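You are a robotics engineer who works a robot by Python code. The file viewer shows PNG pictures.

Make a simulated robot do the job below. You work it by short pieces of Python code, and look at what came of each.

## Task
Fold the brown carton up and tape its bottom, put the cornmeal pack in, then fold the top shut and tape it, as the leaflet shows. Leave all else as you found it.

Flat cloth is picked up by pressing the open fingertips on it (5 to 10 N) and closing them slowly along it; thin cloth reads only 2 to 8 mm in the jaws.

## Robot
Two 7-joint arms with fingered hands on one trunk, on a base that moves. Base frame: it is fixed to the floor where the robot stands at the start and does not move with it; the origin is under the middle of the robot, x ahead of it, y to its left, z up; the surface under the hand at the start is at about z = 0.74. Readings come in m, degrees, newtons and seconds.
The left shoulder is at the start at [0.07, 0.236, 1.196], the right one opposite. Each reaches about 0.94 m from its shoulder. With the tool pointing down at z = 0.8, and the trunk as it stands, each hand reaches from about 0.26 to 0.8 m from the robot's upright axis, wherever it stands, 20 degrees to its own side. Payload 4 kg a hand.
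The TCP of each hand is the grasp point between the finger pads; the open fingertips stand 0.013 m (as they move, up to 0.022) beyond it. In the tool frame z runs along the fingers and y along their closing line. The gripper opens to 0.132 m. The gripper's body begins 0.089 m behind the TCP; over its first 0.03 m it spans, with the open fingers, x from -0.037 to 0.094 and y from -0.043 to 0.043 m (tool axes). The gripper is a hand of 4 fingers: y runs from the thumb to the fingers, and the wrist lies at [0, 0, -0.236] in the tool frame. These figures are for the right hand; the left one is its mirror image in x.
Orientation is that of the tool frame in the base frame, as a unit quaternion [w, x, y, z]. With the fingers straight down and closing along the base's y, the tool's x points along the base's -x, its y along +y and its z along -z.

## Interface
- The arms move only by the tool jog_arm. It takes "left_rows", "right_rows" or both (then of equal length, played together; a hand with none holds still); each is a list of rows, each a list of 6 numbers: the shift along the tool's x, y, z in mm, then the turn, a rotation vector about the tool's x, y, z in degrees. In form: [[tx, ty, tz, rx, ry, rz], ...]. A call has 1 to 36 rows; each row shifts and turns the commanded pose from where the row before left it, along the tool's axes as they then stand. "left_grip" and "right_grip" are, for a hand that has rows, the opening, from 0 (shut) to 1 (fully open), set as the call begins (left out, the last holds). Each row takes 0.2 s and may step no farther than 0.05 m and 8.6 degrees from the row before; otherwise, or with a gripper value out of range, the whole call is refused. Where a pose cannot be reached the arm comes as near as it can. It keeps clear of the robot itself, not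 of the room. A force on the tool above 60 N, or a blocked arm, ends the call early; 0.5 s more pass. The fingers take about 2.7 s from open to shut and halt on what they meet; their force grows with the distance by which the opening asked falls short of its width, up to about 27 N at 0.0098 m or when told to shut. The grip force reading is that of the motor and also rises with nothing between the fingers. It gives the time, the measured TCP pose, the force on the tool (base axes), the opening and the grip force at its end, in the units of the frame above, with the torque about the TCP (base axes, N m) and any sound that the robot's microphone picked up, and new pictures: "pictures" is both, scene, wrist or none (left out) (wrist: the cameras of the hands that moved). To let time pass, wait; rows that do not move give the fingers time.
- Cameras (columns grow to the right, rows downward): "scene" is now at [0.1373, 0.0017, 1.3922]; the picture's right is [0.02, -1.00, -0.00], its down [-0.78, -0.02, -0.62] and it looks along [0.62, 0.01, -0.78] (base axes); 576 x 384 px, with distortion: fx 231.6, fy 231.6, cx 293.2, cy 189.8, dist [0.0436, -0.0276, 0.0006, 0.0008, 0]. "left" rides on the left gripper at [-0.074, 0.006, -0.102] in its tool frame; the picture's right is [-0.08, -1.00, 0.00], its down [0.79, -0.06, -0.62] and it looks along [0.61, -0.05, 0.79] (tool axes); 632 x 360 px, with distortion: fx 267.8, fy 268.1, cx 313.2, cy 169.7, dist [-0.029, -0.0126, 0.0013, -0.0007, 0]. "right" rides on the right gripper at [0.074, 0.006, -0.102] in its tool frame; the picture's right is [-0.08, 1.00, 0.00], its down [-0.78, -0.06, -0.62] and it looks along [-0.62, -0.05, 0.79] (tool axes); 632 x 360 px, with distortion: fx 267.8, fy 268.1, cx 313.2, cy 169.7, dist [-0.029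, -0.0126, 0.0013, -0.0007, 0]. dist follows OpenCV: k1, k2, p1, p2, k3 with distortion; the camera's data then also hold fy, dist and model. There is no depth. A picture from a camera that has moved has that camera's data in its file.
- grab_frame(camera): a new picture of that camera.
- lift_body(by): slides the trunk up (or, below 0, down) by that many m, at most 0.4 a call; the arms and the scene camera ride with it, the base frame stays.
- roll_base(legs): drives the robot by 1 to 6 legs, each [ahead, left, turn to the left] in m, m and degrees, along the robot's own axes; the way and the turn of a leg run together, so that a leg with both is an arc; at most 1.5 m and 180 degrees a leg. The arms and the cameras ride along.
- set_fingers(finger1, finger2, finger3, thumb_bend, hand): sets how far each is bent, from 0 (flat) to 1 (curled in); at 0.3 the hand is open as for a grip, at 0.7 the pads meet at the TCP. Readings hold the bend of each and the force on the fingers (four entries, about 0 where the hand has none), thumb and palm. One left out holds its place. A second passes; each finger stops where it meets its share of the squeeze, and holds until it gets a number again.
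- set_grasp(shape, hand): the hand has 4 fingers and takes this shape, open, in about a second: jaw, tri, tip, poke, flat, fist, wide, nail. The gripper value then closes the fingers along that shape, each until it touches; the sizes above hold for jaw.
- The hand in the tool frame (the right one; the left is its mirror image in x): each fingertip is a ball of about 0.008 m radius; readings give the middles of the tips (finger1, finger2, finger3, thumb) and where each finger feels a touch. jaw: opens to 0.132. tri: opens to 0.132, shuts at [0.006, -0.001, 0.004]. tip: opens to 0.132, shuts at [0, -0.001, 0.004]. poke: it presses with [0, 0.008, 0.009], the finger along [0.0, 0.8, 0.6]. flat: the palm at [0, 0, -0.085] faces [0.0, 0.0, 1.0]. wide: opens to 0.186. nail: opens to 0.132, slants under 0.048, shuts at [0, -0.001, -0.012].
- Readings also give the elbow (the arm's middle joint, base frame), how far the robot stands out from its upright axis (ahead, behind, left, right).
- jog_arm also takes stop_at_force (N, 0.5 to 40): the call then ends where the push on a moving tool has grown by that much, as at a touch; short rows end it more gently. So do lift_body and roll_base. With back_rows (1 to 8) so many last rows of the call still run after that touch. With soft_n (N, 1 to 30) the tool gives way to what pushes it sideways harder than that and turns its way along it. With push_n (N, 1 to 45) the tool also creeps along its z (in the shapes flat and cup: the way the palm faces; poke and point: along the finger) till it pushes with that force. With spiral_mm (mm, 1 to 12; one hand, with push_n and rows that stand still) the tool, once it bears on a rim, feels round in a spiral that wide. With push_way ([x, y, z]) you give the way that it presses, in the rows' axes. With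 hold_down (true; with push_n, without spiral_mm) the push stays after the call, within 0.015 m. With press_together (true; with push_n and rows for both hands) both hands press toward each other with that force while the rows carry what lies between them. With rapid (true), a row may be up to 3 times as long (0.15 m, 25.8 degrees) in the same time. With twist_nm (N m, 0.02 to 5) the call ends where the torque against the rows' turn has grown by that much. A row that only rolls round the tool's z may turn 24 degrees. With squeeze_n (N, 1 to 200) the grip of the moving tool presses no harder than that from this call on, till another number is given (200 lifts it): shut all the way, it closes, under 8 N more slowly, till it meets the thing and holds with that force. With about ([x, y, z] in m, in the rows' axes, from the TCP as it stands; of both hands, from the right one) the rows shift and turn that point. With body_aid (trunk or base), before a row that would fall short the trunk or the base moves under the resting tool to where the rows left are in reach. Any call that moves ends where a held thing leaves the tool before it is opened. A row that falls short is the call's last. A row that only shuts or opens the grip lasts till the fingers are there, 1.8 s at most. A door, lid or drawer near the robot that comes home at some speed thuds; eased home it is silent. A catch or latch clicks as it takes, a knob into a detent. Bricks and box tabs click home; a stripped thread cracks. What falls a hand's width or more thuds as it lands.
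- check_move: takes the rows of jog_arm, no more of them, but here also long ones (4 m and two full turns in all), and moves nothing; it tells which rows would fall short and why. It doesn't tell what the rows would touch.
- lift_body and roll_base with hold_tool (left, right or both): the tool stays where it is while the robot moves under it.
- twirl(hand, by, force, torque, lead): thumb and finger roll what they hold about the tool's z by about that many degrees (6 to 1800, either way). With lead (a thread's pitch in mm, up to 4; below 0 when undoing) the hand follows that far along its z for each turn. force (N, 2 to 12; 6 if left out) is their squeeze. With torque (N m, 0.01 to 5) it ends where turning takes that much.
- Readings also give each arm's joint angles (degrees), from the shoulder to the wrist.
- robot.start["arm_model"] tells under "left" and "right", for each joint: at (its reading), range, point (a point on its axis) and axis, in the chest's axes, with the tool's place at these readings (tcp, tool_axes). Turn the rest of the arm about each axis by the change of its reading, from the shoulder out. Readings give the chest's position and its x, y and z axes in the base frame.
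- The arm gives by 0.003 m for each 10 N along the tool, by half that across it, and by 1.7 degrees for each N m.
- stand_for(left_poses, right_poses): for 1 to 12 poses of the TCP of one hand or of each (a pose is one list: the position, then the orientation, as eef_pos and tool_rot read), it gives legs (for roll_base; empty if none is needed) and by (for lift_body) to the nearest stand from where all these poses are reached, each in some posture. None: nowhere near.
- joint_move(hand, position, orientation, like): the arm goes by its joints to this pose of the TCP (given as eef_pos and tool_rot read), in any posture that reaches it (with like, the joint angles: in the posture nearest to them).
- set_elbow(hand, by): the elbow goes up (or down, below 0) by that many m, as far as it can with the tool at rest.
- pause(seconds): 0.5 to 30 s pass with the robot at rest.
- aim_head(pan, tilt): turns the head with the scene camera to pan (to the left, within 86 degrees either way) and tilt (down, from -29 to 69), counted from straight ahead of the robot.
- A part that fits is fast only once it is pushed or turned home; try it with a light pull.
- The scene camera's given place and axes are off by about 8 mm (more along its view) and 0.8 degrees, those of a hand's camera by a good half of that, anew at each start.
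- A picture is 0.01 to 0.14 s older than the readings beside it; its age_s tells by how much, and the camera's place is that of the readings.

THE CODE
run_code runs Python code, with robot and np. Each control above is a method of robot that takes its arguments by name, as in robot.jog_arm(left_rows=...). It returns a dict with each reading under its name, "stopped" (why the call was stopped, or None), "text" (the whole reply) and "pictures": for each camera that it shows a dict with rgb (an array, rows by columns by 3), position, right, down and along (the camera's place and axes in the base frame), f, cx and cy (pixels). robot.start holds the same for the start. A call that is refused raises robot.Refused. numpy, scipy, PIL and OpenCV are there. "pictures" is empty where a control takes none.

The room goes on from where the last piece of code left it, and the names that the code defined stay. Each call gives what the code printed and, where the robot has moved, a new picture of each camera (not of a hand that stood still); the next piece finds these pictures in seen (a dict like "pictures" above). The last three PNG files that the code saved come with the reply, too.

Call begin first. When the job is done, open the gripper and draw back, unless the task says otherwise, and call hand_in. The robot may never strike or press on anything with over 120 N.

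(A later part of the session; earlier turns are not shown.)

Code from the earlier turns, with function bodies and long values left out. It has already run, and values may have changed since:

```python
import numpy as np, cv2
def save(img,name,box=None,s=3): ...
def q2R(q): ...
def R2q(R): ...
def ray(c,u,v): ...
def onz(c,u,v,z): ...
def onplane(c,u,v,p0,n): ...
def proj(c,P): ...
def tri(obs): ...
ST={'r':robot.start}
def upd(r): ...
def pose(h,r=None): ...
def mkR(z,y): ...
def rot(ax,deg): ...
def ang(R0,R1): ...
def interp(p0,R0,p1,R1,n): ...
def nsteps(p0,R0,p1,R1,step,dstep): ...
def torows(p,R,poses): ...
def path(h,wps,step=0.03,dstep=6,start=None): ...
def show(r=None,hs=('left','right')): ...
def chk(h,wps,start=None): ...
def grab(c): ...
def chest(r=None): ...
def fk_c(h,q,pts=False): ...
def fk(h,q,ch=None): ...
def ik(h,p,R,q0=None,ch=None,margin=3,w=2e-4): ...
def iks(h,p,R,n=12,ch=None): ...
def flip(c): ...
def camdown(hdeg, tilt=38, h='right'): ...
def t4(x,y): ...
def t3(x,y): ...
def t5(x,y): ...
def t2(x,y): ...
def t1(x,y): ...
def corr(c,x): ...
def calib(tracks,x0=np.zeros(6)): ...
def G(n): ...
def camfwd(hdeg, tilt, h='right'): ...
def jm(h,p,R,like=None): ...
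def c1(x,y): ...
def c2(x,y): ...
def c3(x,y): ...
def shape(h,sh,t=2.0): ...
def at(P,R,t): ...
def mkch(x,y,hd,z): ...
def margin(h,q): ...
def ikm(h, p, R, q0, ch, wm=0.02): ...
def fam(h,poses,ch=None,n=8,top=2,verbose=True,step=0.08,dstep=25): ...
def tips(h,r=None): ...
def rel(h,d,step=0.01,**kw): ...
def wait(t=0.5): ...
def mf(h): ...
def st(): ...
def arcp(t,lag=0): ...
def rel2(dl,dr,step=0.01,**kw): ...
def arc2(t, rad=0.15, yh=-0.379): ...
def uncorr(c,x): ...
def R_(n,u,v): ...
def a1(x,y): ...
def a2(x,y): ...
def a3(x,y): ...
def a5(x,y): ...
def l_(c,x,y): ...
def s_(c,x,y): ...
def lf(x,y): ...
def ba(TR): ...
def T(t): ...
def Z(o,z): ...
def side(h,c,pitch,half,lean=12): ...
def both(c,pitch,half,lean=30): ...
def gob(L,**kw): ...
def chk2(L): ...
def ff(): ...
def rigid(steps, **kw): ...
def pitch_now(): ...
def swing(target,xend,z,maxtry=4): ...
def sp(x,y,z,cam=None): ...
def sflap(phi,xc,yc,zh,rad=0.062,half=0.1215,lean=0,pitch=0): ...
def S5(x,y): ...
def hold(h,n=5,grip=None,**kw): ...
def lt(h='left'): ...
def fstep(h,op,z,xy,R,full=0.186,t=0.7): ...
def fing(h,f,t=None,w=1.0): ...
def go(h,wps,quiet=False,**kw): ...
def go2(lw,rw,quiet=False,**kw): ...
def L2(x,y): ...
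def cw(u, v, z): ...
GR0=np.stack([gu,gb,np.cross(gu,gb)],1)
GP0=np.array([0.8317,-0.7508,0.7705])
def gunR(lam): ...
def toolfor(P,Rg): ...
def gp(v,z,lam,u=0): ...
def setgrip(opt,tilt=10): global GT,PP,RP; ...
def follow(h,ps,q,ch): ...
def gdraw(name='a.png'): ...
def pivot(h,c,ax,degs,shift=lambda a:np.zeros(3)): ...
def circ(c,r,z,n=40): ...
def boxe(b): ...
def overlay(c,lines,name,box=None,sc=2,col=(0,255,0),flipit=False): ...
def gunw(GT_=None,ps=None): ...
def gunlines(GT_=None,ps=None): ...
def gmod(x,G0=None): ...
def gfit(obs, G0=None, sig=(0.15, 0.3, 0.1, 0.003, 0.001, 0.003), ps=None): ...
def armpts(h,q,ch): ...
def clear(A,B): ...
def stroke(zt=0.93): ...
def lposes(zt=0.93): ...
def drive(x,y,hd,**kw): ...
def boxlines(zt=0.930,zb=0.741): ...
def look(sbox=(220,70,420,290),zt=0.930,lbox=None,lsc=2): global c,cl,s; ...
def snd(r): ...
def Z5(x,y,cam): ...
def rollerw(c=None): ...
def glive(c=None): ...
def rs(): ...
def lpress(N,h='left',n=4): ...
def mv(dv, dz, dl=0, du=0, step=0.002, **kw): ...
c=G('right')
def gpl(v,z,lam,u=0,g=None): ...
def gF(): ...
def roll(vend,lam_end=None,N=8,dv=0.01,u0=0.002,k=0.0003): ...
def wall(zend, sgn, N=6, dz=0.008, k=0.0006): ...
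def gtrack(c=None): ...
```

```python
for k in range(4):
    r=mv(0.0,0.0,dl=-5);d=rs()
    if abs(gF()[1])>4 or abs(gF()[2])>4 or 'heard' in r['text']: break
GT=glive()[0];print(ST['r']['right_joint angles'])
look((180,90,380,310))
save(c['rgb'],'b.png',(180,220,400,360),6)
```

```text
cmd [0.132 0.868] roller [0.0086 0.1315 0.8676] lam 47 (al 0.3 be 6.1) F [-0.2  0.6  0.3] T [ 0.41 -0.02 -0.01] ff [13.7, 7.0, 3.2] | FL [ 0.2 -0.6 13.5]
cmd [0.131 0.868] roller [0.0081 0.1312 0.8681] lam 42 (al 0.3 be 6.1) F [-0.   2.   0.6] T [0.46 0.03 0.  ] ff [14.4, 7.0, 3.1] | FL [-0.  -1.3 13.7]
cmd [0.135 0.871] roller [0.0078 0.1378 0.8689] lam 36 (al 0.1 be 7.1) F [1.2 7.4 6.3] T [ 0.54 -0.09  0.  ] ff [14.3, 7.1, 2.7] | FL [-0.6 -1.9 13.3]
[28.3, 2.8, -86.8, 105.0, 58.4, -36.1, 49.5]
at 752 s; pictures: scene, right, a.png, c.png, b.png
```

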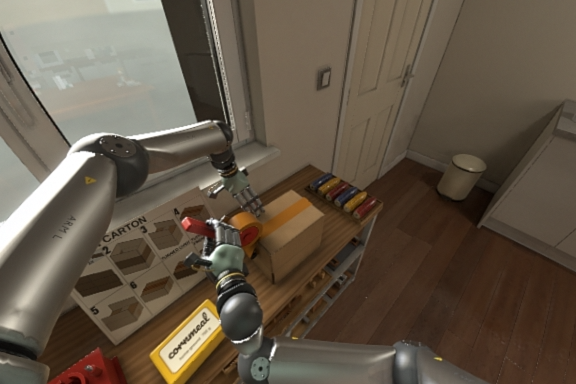

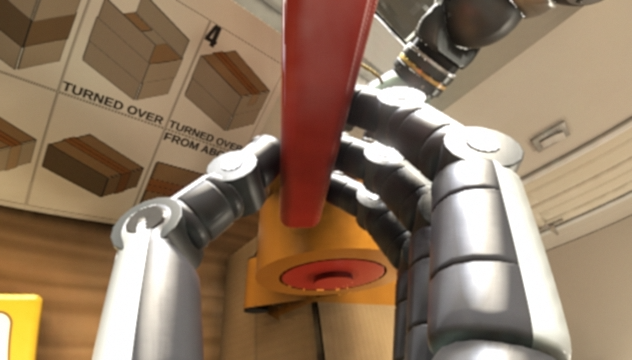

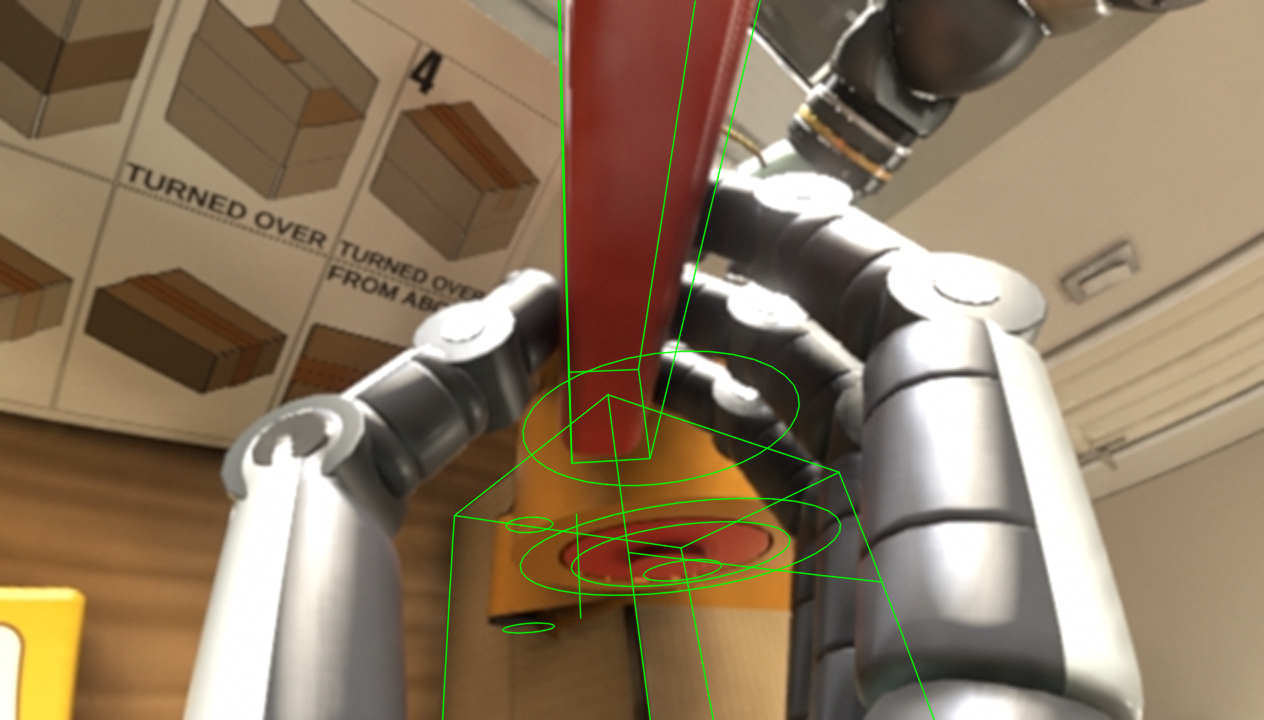

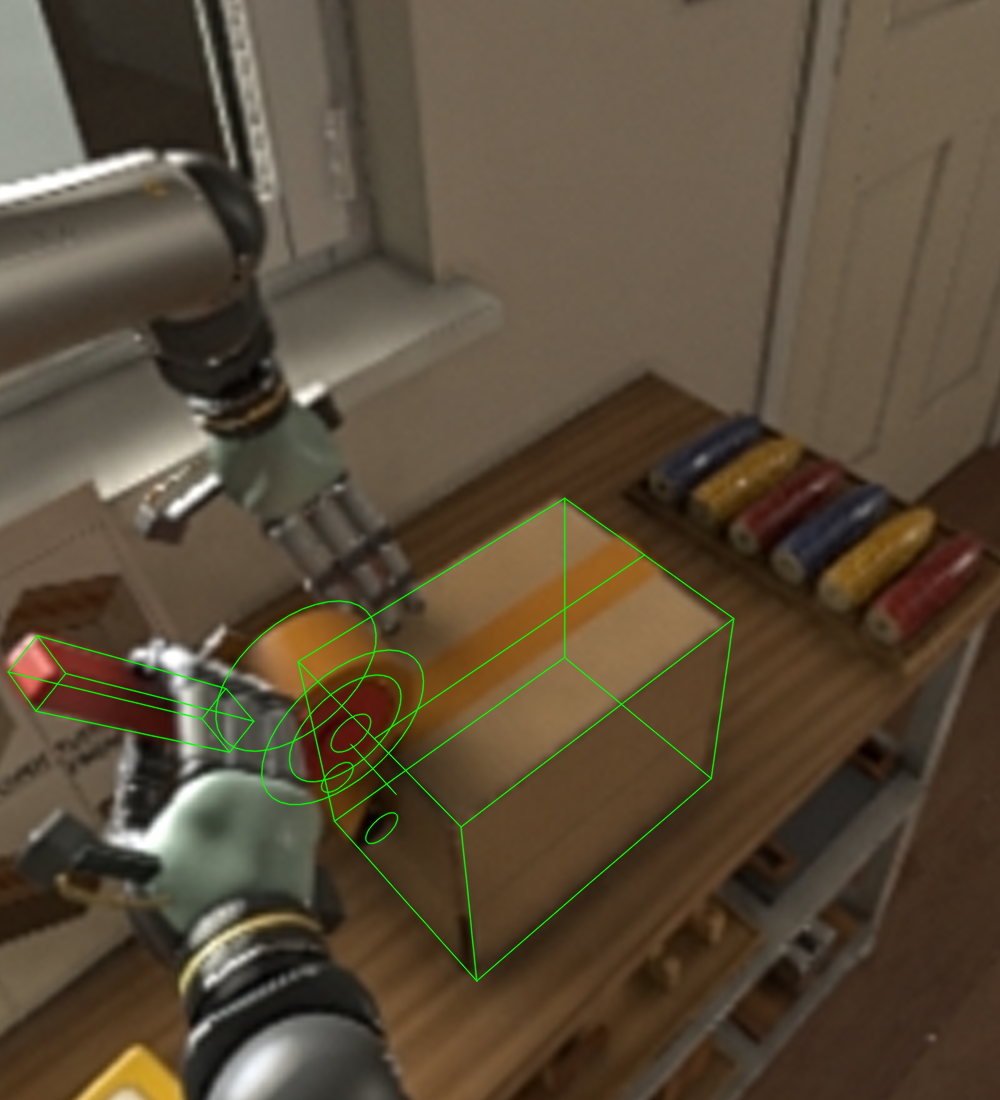

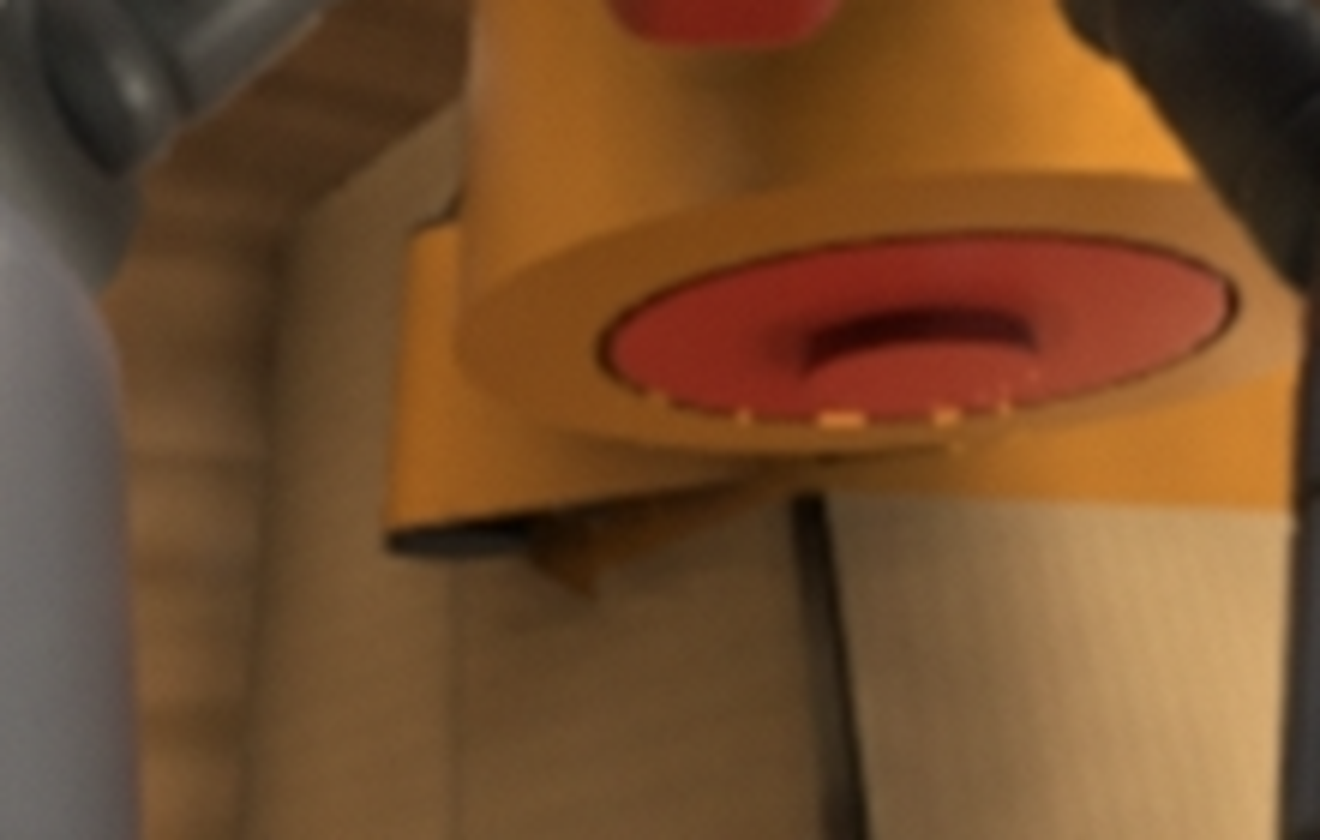

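```python
r=mv(0.0,0.008);d=rs()
for k in range(3):
    r=mv(0.0,0.001,dl=-3);d=rs()
    if abs(gF()[1])>4 or abs(gF()[2])>4 or 'heard' in r['text']: break
GT=glive()[0];print(ST['r']['right_joint angles'])
look((180,90,380,310))
save(c['rgb'],'b.png',(180,220,400,360),6)
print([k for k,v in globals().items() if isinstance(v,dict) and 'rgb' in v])
```

```text
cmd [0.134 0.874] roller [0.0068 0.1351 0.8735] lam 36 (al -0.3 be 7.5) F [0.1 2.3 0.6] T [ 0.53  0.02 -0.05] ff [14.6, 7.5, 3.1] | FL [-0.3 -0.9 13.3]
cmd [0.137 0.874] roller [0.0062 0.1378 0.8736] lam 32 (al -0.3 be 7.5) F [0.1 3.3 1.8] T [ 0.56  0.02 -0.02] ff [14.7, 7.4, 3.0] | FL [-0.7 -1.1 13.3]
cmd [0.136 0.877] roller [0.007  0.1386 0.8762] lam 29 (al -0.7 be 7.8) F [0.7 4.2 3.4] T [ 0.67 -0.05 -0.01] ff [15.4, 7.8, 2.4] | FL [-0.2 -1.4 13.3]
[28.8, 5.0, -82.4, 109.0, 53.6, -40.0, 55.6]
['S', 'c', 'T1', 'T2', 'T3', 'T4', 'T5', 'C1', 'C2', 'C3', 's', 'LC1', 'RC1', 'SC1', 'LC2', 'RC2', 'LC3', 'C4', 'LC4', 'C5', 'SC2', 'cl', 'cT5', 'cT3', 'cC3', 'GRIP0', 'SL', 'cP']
at 756 s; pictures: scene, right, a.png, c.png, b.png
```

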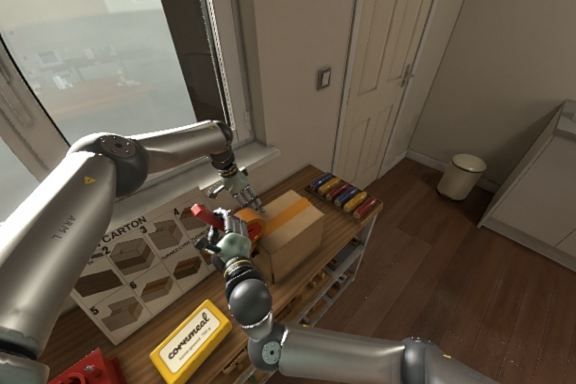

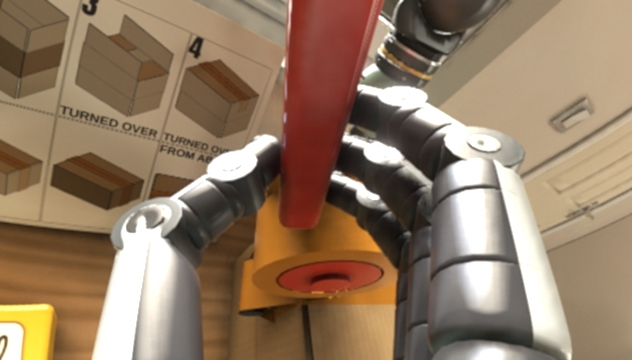

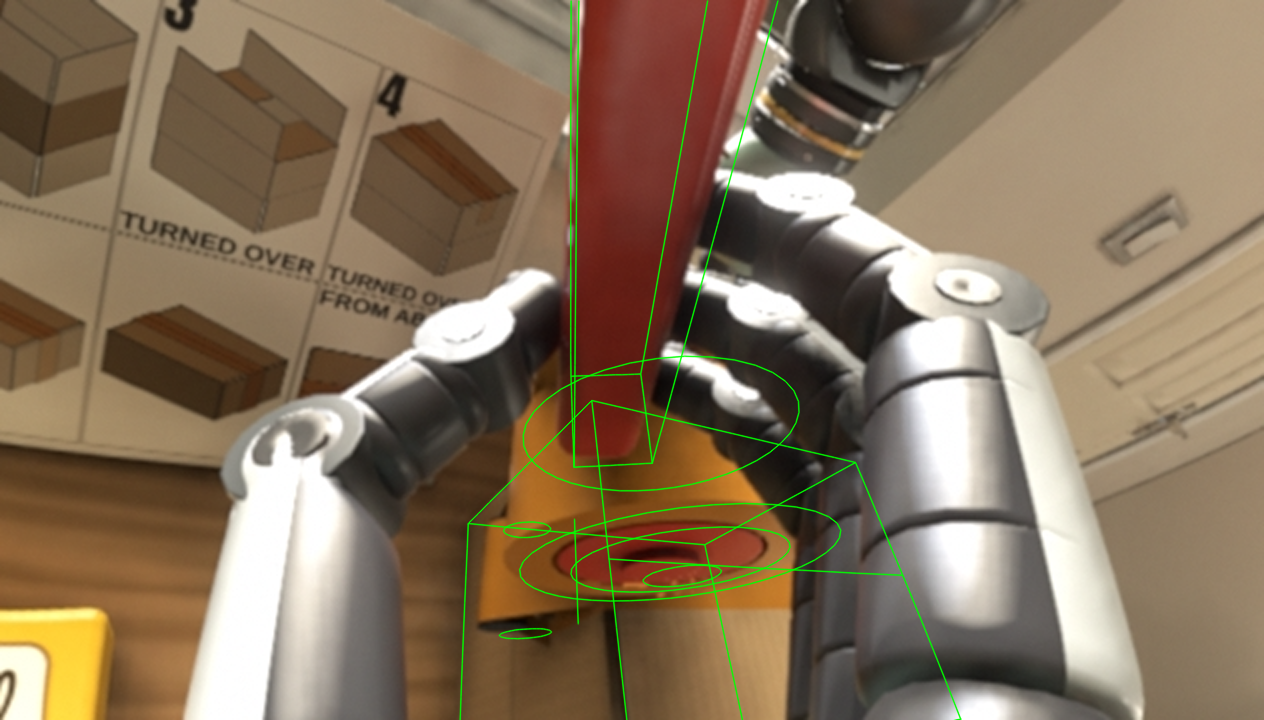

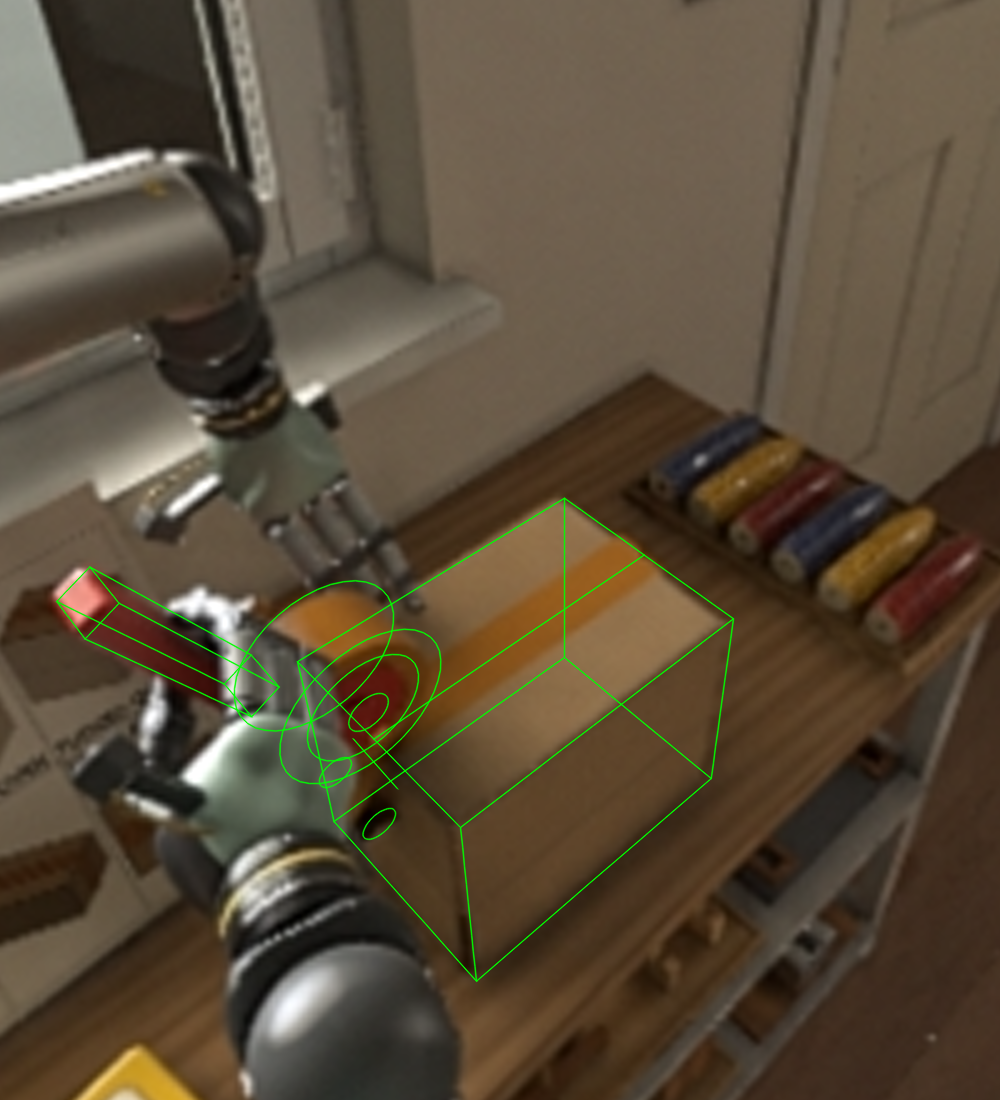

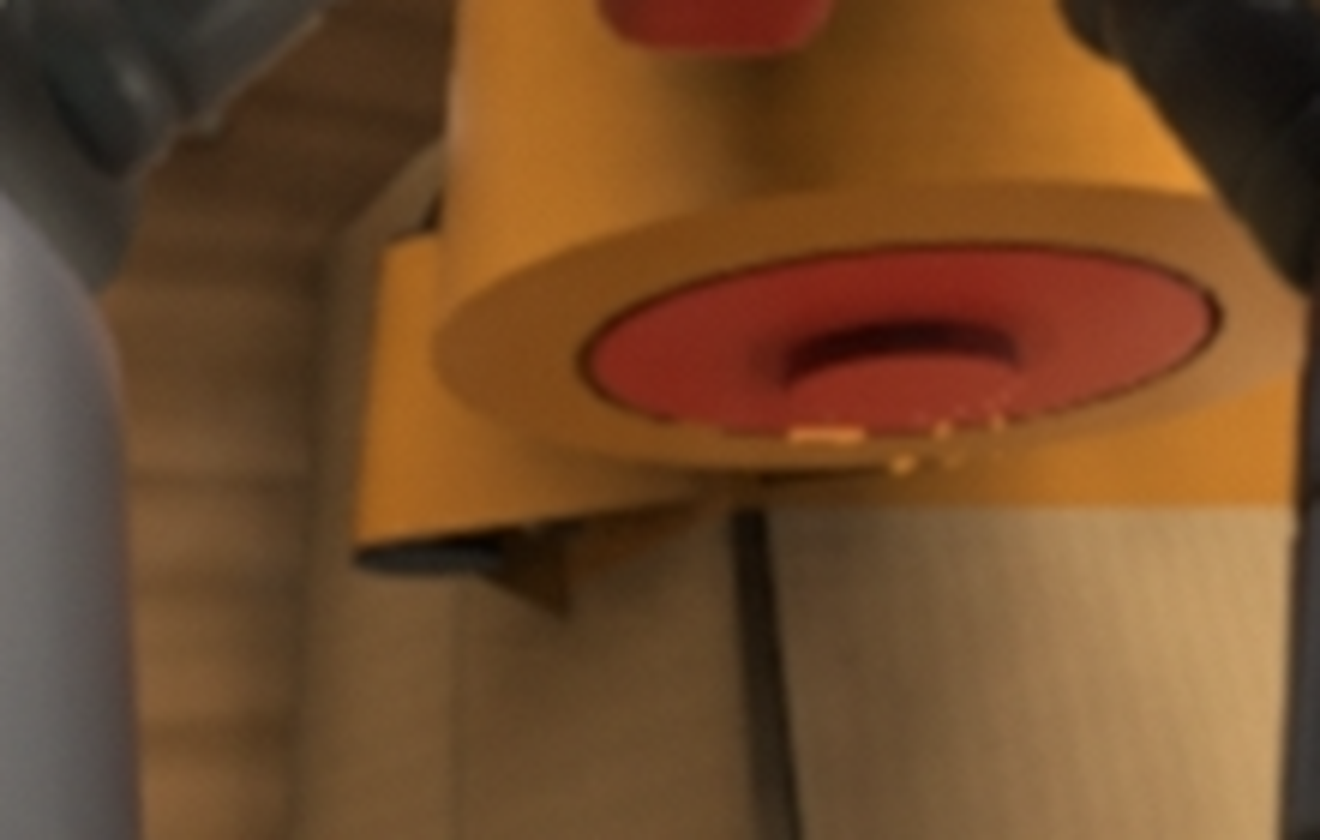

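```python
mv(0.003,0.002);rs()
for k in ['T1','T2','T3','T4','T5','cT5','cT3','cC3','cP','GRIP0','SL','C3']:
    v=globals()[k];print(k,np.round(v['position'],3),np.round(v['along'],2),v['rgb'].shape, proj(v,GP0).round(0) if True else '')
from PIL import Image
def crop(k,half=(80,60),sc=6):
    v=globals()[k];u,w=proj(v,GP0+GR0@np.array([0.03,0.02,0]))[0];return Image.fromarray(v['rgb']).crop((int(u-half[0]),int(w-half[1]),int(u+half[0]),int(w+half[1]))).resize((2*half[0]*sc,2*half[1]*sc),Image.BICUBIC)
crop('cT5').save('a.png');crop('cT3').save('b.png');crop('T4').save('c.png')
```

```text
cmd [0.139 0.877] roller [0.0076 0.1383 0.8774] lam 30 (al -0.7 be 7.5) F [-0.1  2.8  1. ] T [0.52 0.02 0.01] ff [13.9, 8.0, 2.5] | FL [ 0.1 -0.9 13.8]
T1 [ 0.613 -0.516  1.072] [ 0.73 -0.05 -0.68] (360, 632, 3) [[157. 128.]]
T2 [ 0.716 -0.687  1.011] [ 0.54 -0.09 -0.84] (360, 632, 3) [[271. 142.]]
T3 [ 0.818 -0.683  1.085] [ 0.    0.05 -1.  ] (360, 632, 3) [[382. 148.]]
T4 [ 0.836 -0.76   0.994] [ 0.01  0.05 -1.  ] (360, 632, 3) [[317. 176.]]
T5 [ 0.85  -0.526  0.999] [ 0.    0.04 -1.  ] (360, 632, 3) [[587. 153.]]
cT5 [ 0.847 -0.53   0.992] [ 0.    0.06 -1.  ] (360, 632, 3) [[595. 149.]]
cT3 [ 0.815 -0.687  1.078] [ 0.    0.06 -1.  ] (360, 632, 3) [[382. 145.]]
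cC3 [ 0.283 -0.239  0.782] [ 1.   -0.07 -0.06] (360, 632, 3) [[102. 193.]]
cP [ 0.542 -0.584  1.095] [ 0.67  0.45 -0.59] (360, 632, 3) [[543.   8.]]
GRIP0 [ 0.871 -0.481  0.87 ] [ 0.04 -0.62 -0.79] (360, 632, 3) [[289. 342.]]
SL [ 0.232 -0.217  1.422] [ 0.09  0.58 -0.81] (384, 576, 3) [[-1550. -1818.]]
C3 [ 0.285 -0.24   0.78 ] [ 1.   -0.07 -0.06] (360, 632, 3) [[100. 194.]]
at 757 s; pictures: scene, a.png, b.png, c.png
```

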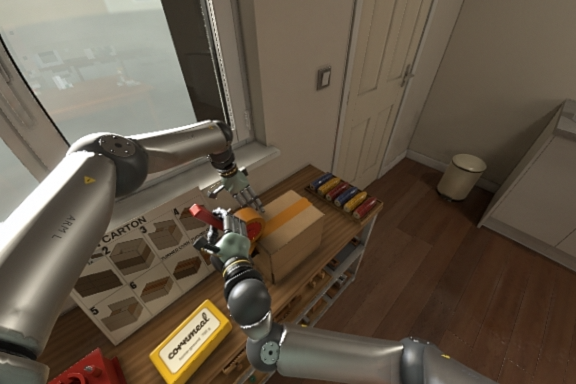

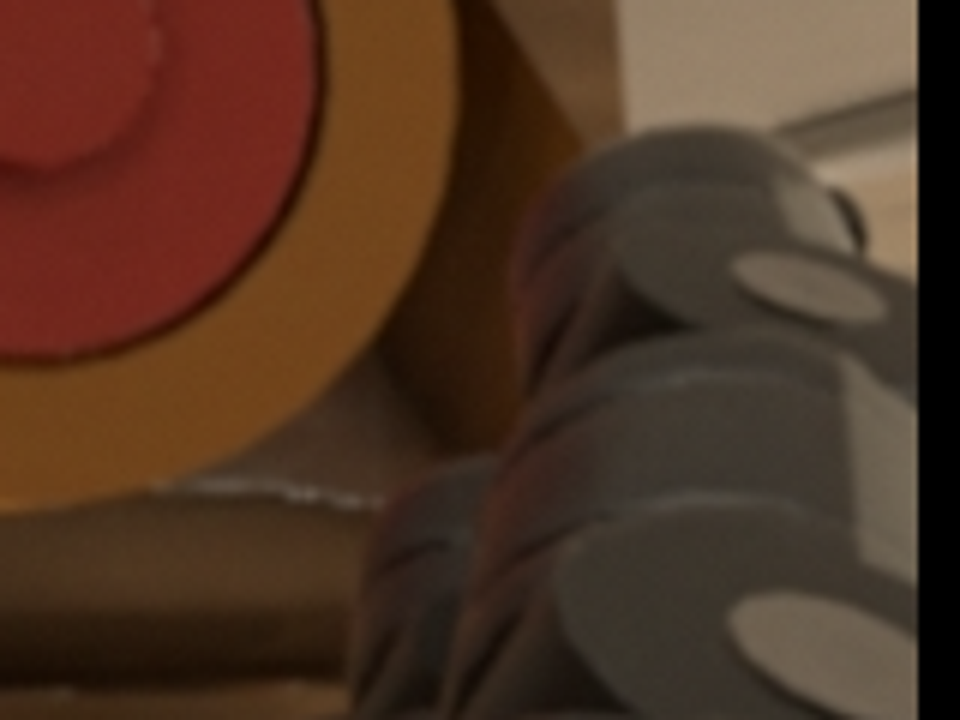

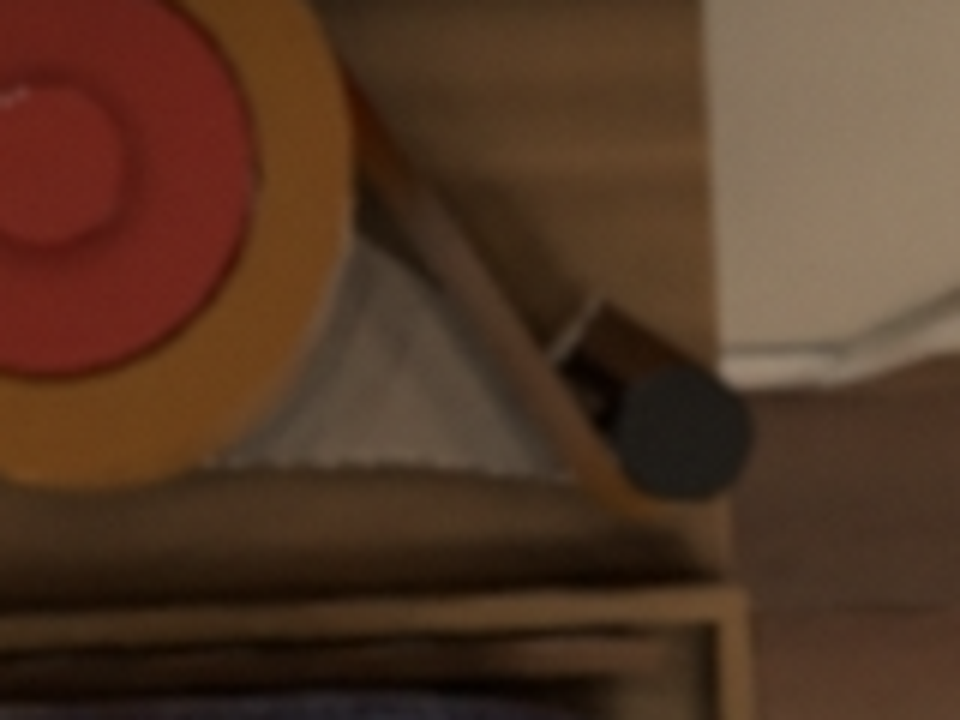

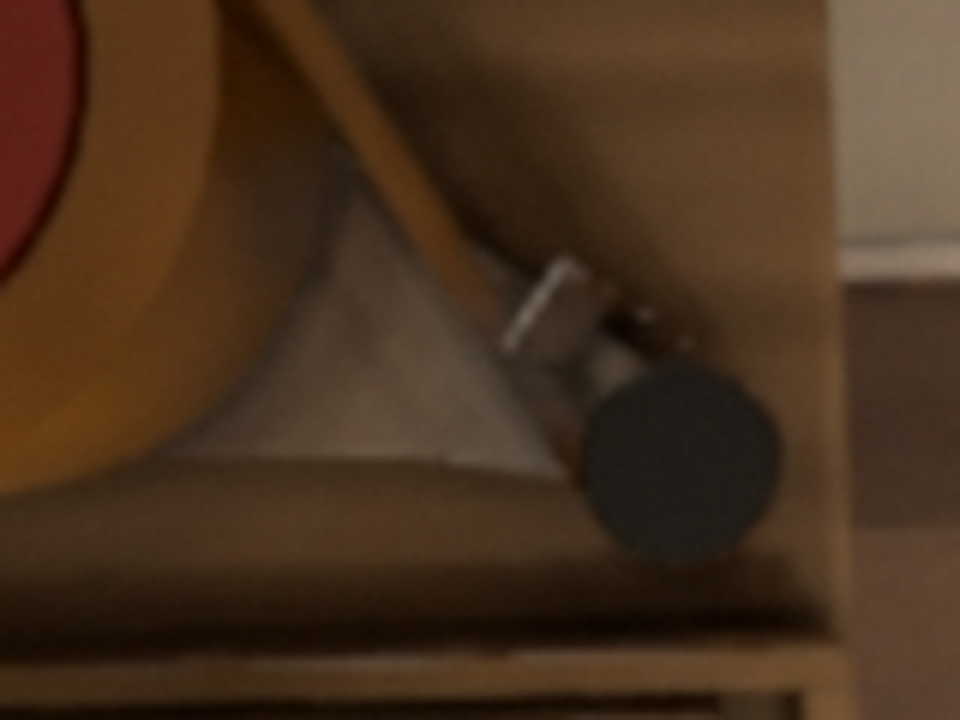

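```python
mv(0.002,0.0,dl=11);rs()
mv(0.0,0.0,dl=11);d=rs()
mv(0.1335-d[1],0.0);d=rs()
for k in range(4):
    r=mv(float(np.clip((gF()[1]-0.8)*0.0008,-0.0005,0.002)),-0.009);d=rs()
    if abs(gF()[1])>4 or abs(gF()[2])>4 or ('heard' in r['text'] and 'rip' not in r['text']): break
GT=glive()[0];print(ST['r']['right_joint angles'])
look((180,90,380,310))
save(c['rgb'],'b.png',(180,220,400,360),6)
```

```text
cmd [0.139 0.875] roller [0.0044 0.1323 0.8797] lam 43 (al -0.6 be 5.4) F [ 0.4 -0.  -0.2] T [0.3  0.   0.01] ff [12.2, 7.5, 3.1] | FL [-0.6 -0.5 13.8]
cmd [0.139 0.876] roller [0.0073 0.1324 0.8817] lam 54 (al -0.2 be 5.4) F [ 0.3 -0.1  0. ] T [ 0.3   0.06 -0.01] ff [13.3, 7.9, 3.1] | FL [ 0.1 -1.3 13.3]
cmd [0.14  0.877] roller [0.0078 0.1333 0.8839] lam 54 (al 0.2 be 5.1) F [ 0.1  0.2 -0.1] T [ 0.34  0.02 -0.02] ff [13.3, 7.9, 3.0] | FL [-0.6 -0.7 13.6]
cmd [0.14  0.868] roller [0.0086 0.134  0.8744] lam 54 (al 0.3 be 5.4) F [0.  0.5 0.2] T [0.36 0.05 0.01] ff [13.4, 7.8, 3.2] | FL [-0.3 -0.8 13.7]
cmd [0.139 0.857] roller [0.0055 0.1342 0.8622] lam 54 (al -0.5 be 5.8) F [ 0.   0.1 -0.2] T [ 0.33  0.   -0.02] ff [12.3, 8.0, 4.0] | FL [ 0.2 -0.6 13.3]
cmd [0.139 0.847] roller [0.0053 0.134  0.8518] lam 53 (al -0.9 be 5.8) F [ 0.2 -0.1  0. ] T [0.35 0.03 0.03] ff [12.2, 8.0, 4.1] | FL [ 0.2 -0.8 14.2]
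cmd [0.138 0.839] roller [0.0039 0.1324 0.8436] lam 53 (al -0.9 be 5.8) F [-0.2 -0.3 -0.2] T [ 0.39 -0.02  0.  ] ff [12.1, 8.0, 4.2] | FL [-0.1 -0.7 12.9]
[25.6, -2.9, -95.9, 89.8, 65.1, -24.3, 40.4]
at 771 s; pictures: scene, right, a.png, c.png, b.png
```

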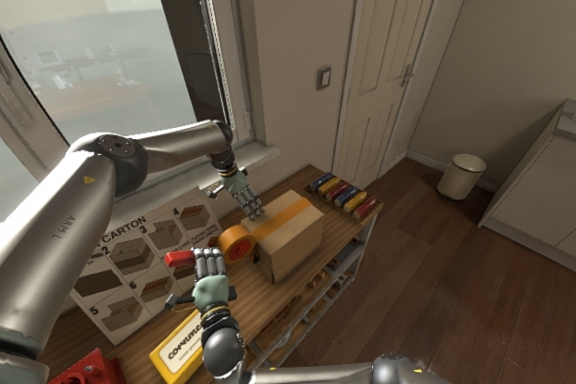

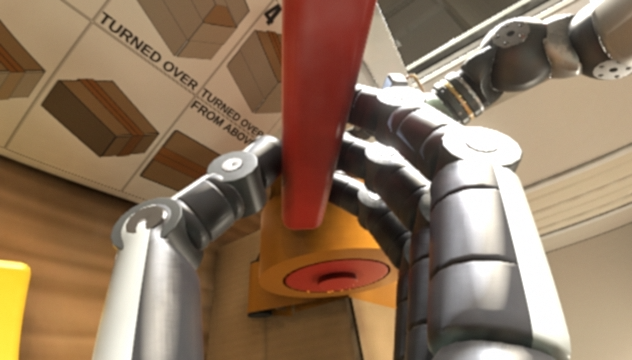

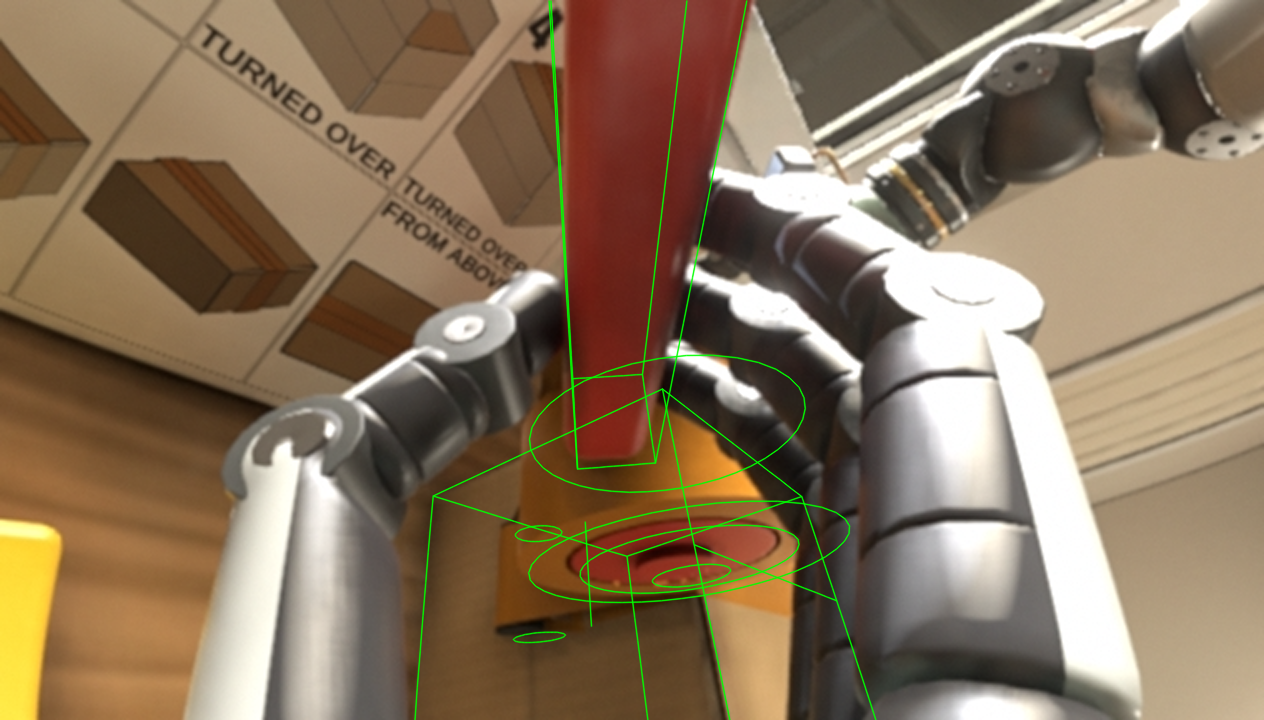

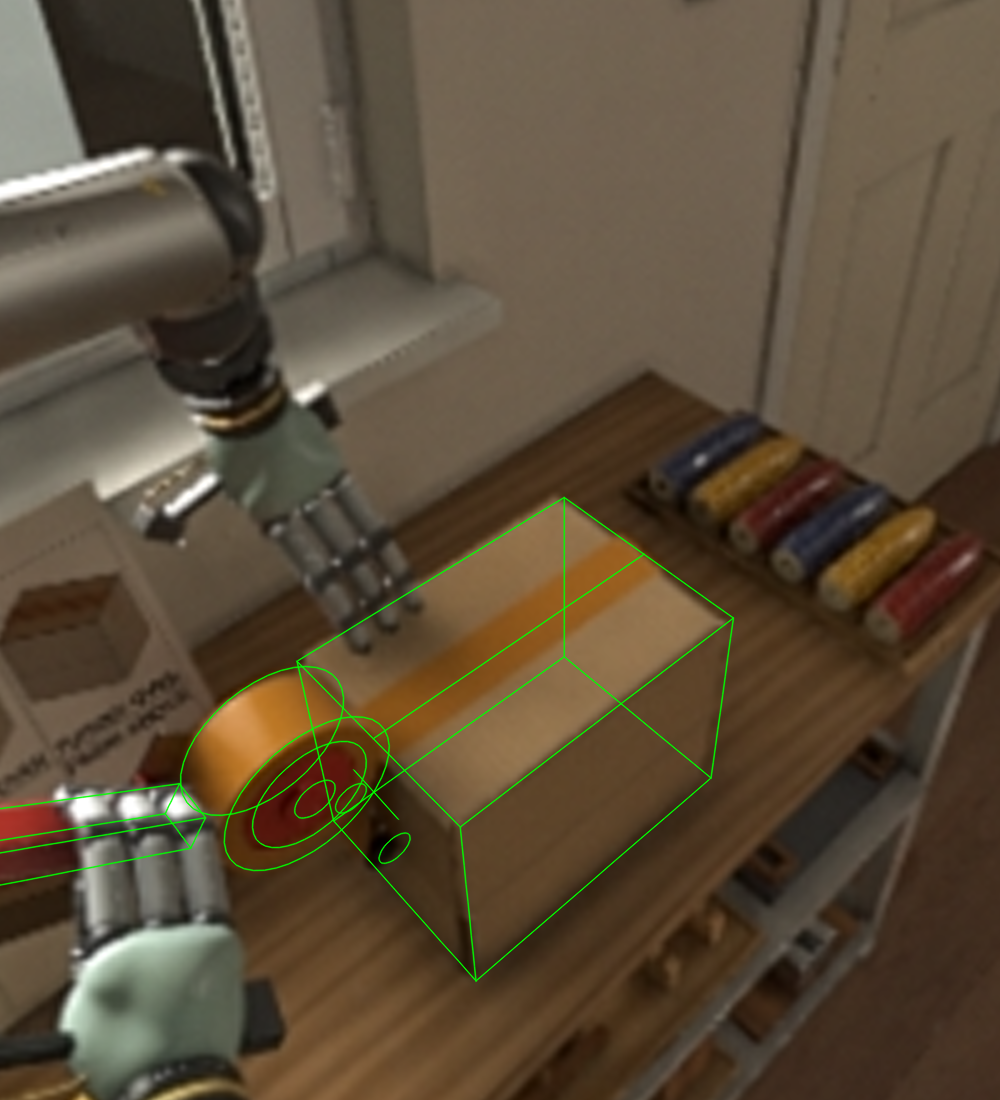

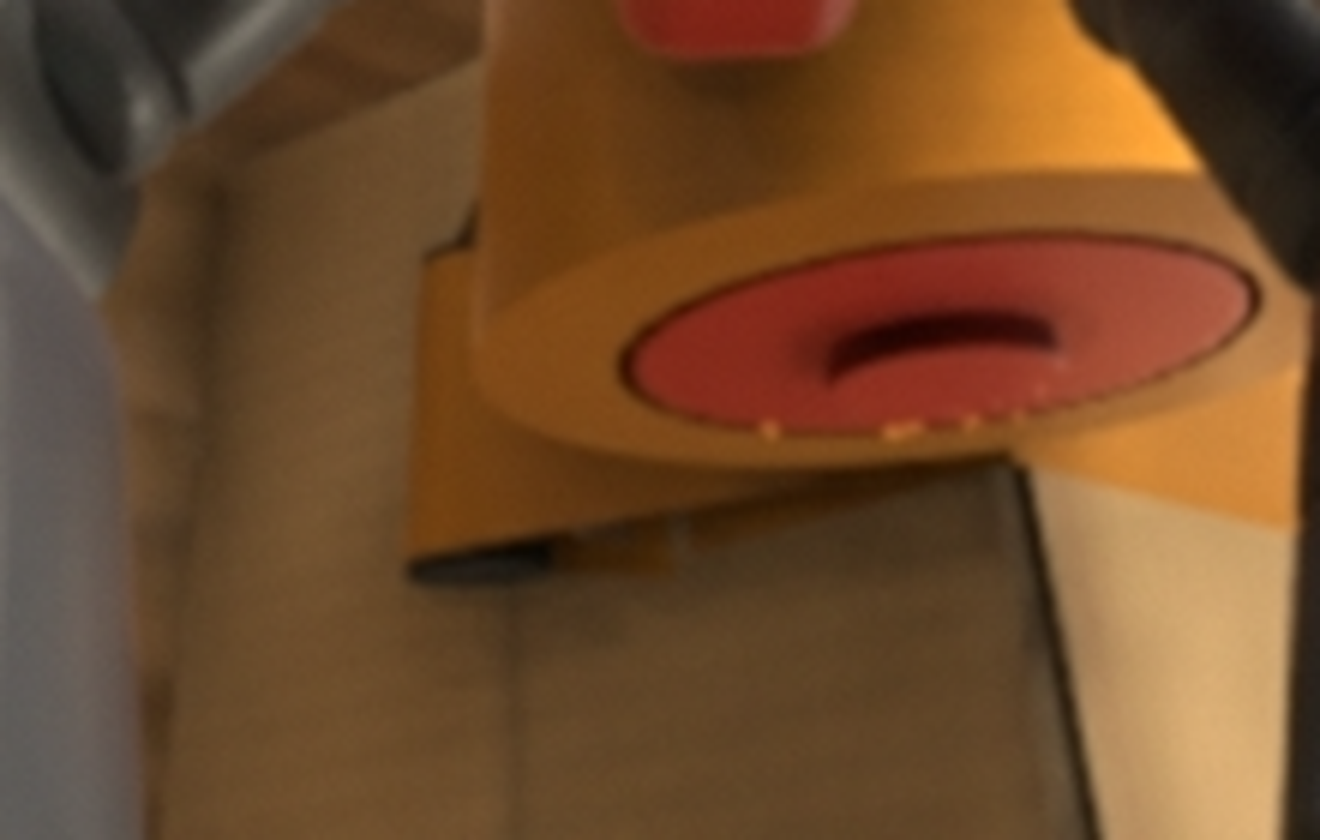

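```python
r=mv(0.02,0.0);d=rs()
GT=glive()[0]
look((180,90,380,310))
save(c['rgb'],'b.png',(180,220,400,360),6)
```

```text
cmd [0.155 0.844] roller [0.0056 0.1538 0.8447] lam 54 (al -0.6 be 5.4) F [ 0.3  0.1 -0.3] T [ 0.3   0.01 -0.01] ff [12.4, 7.9, 3.6] | FL [-0.5  0.1 13.6]
at 774 s; pictures: scene, right, a.png, c.png, b.png
```

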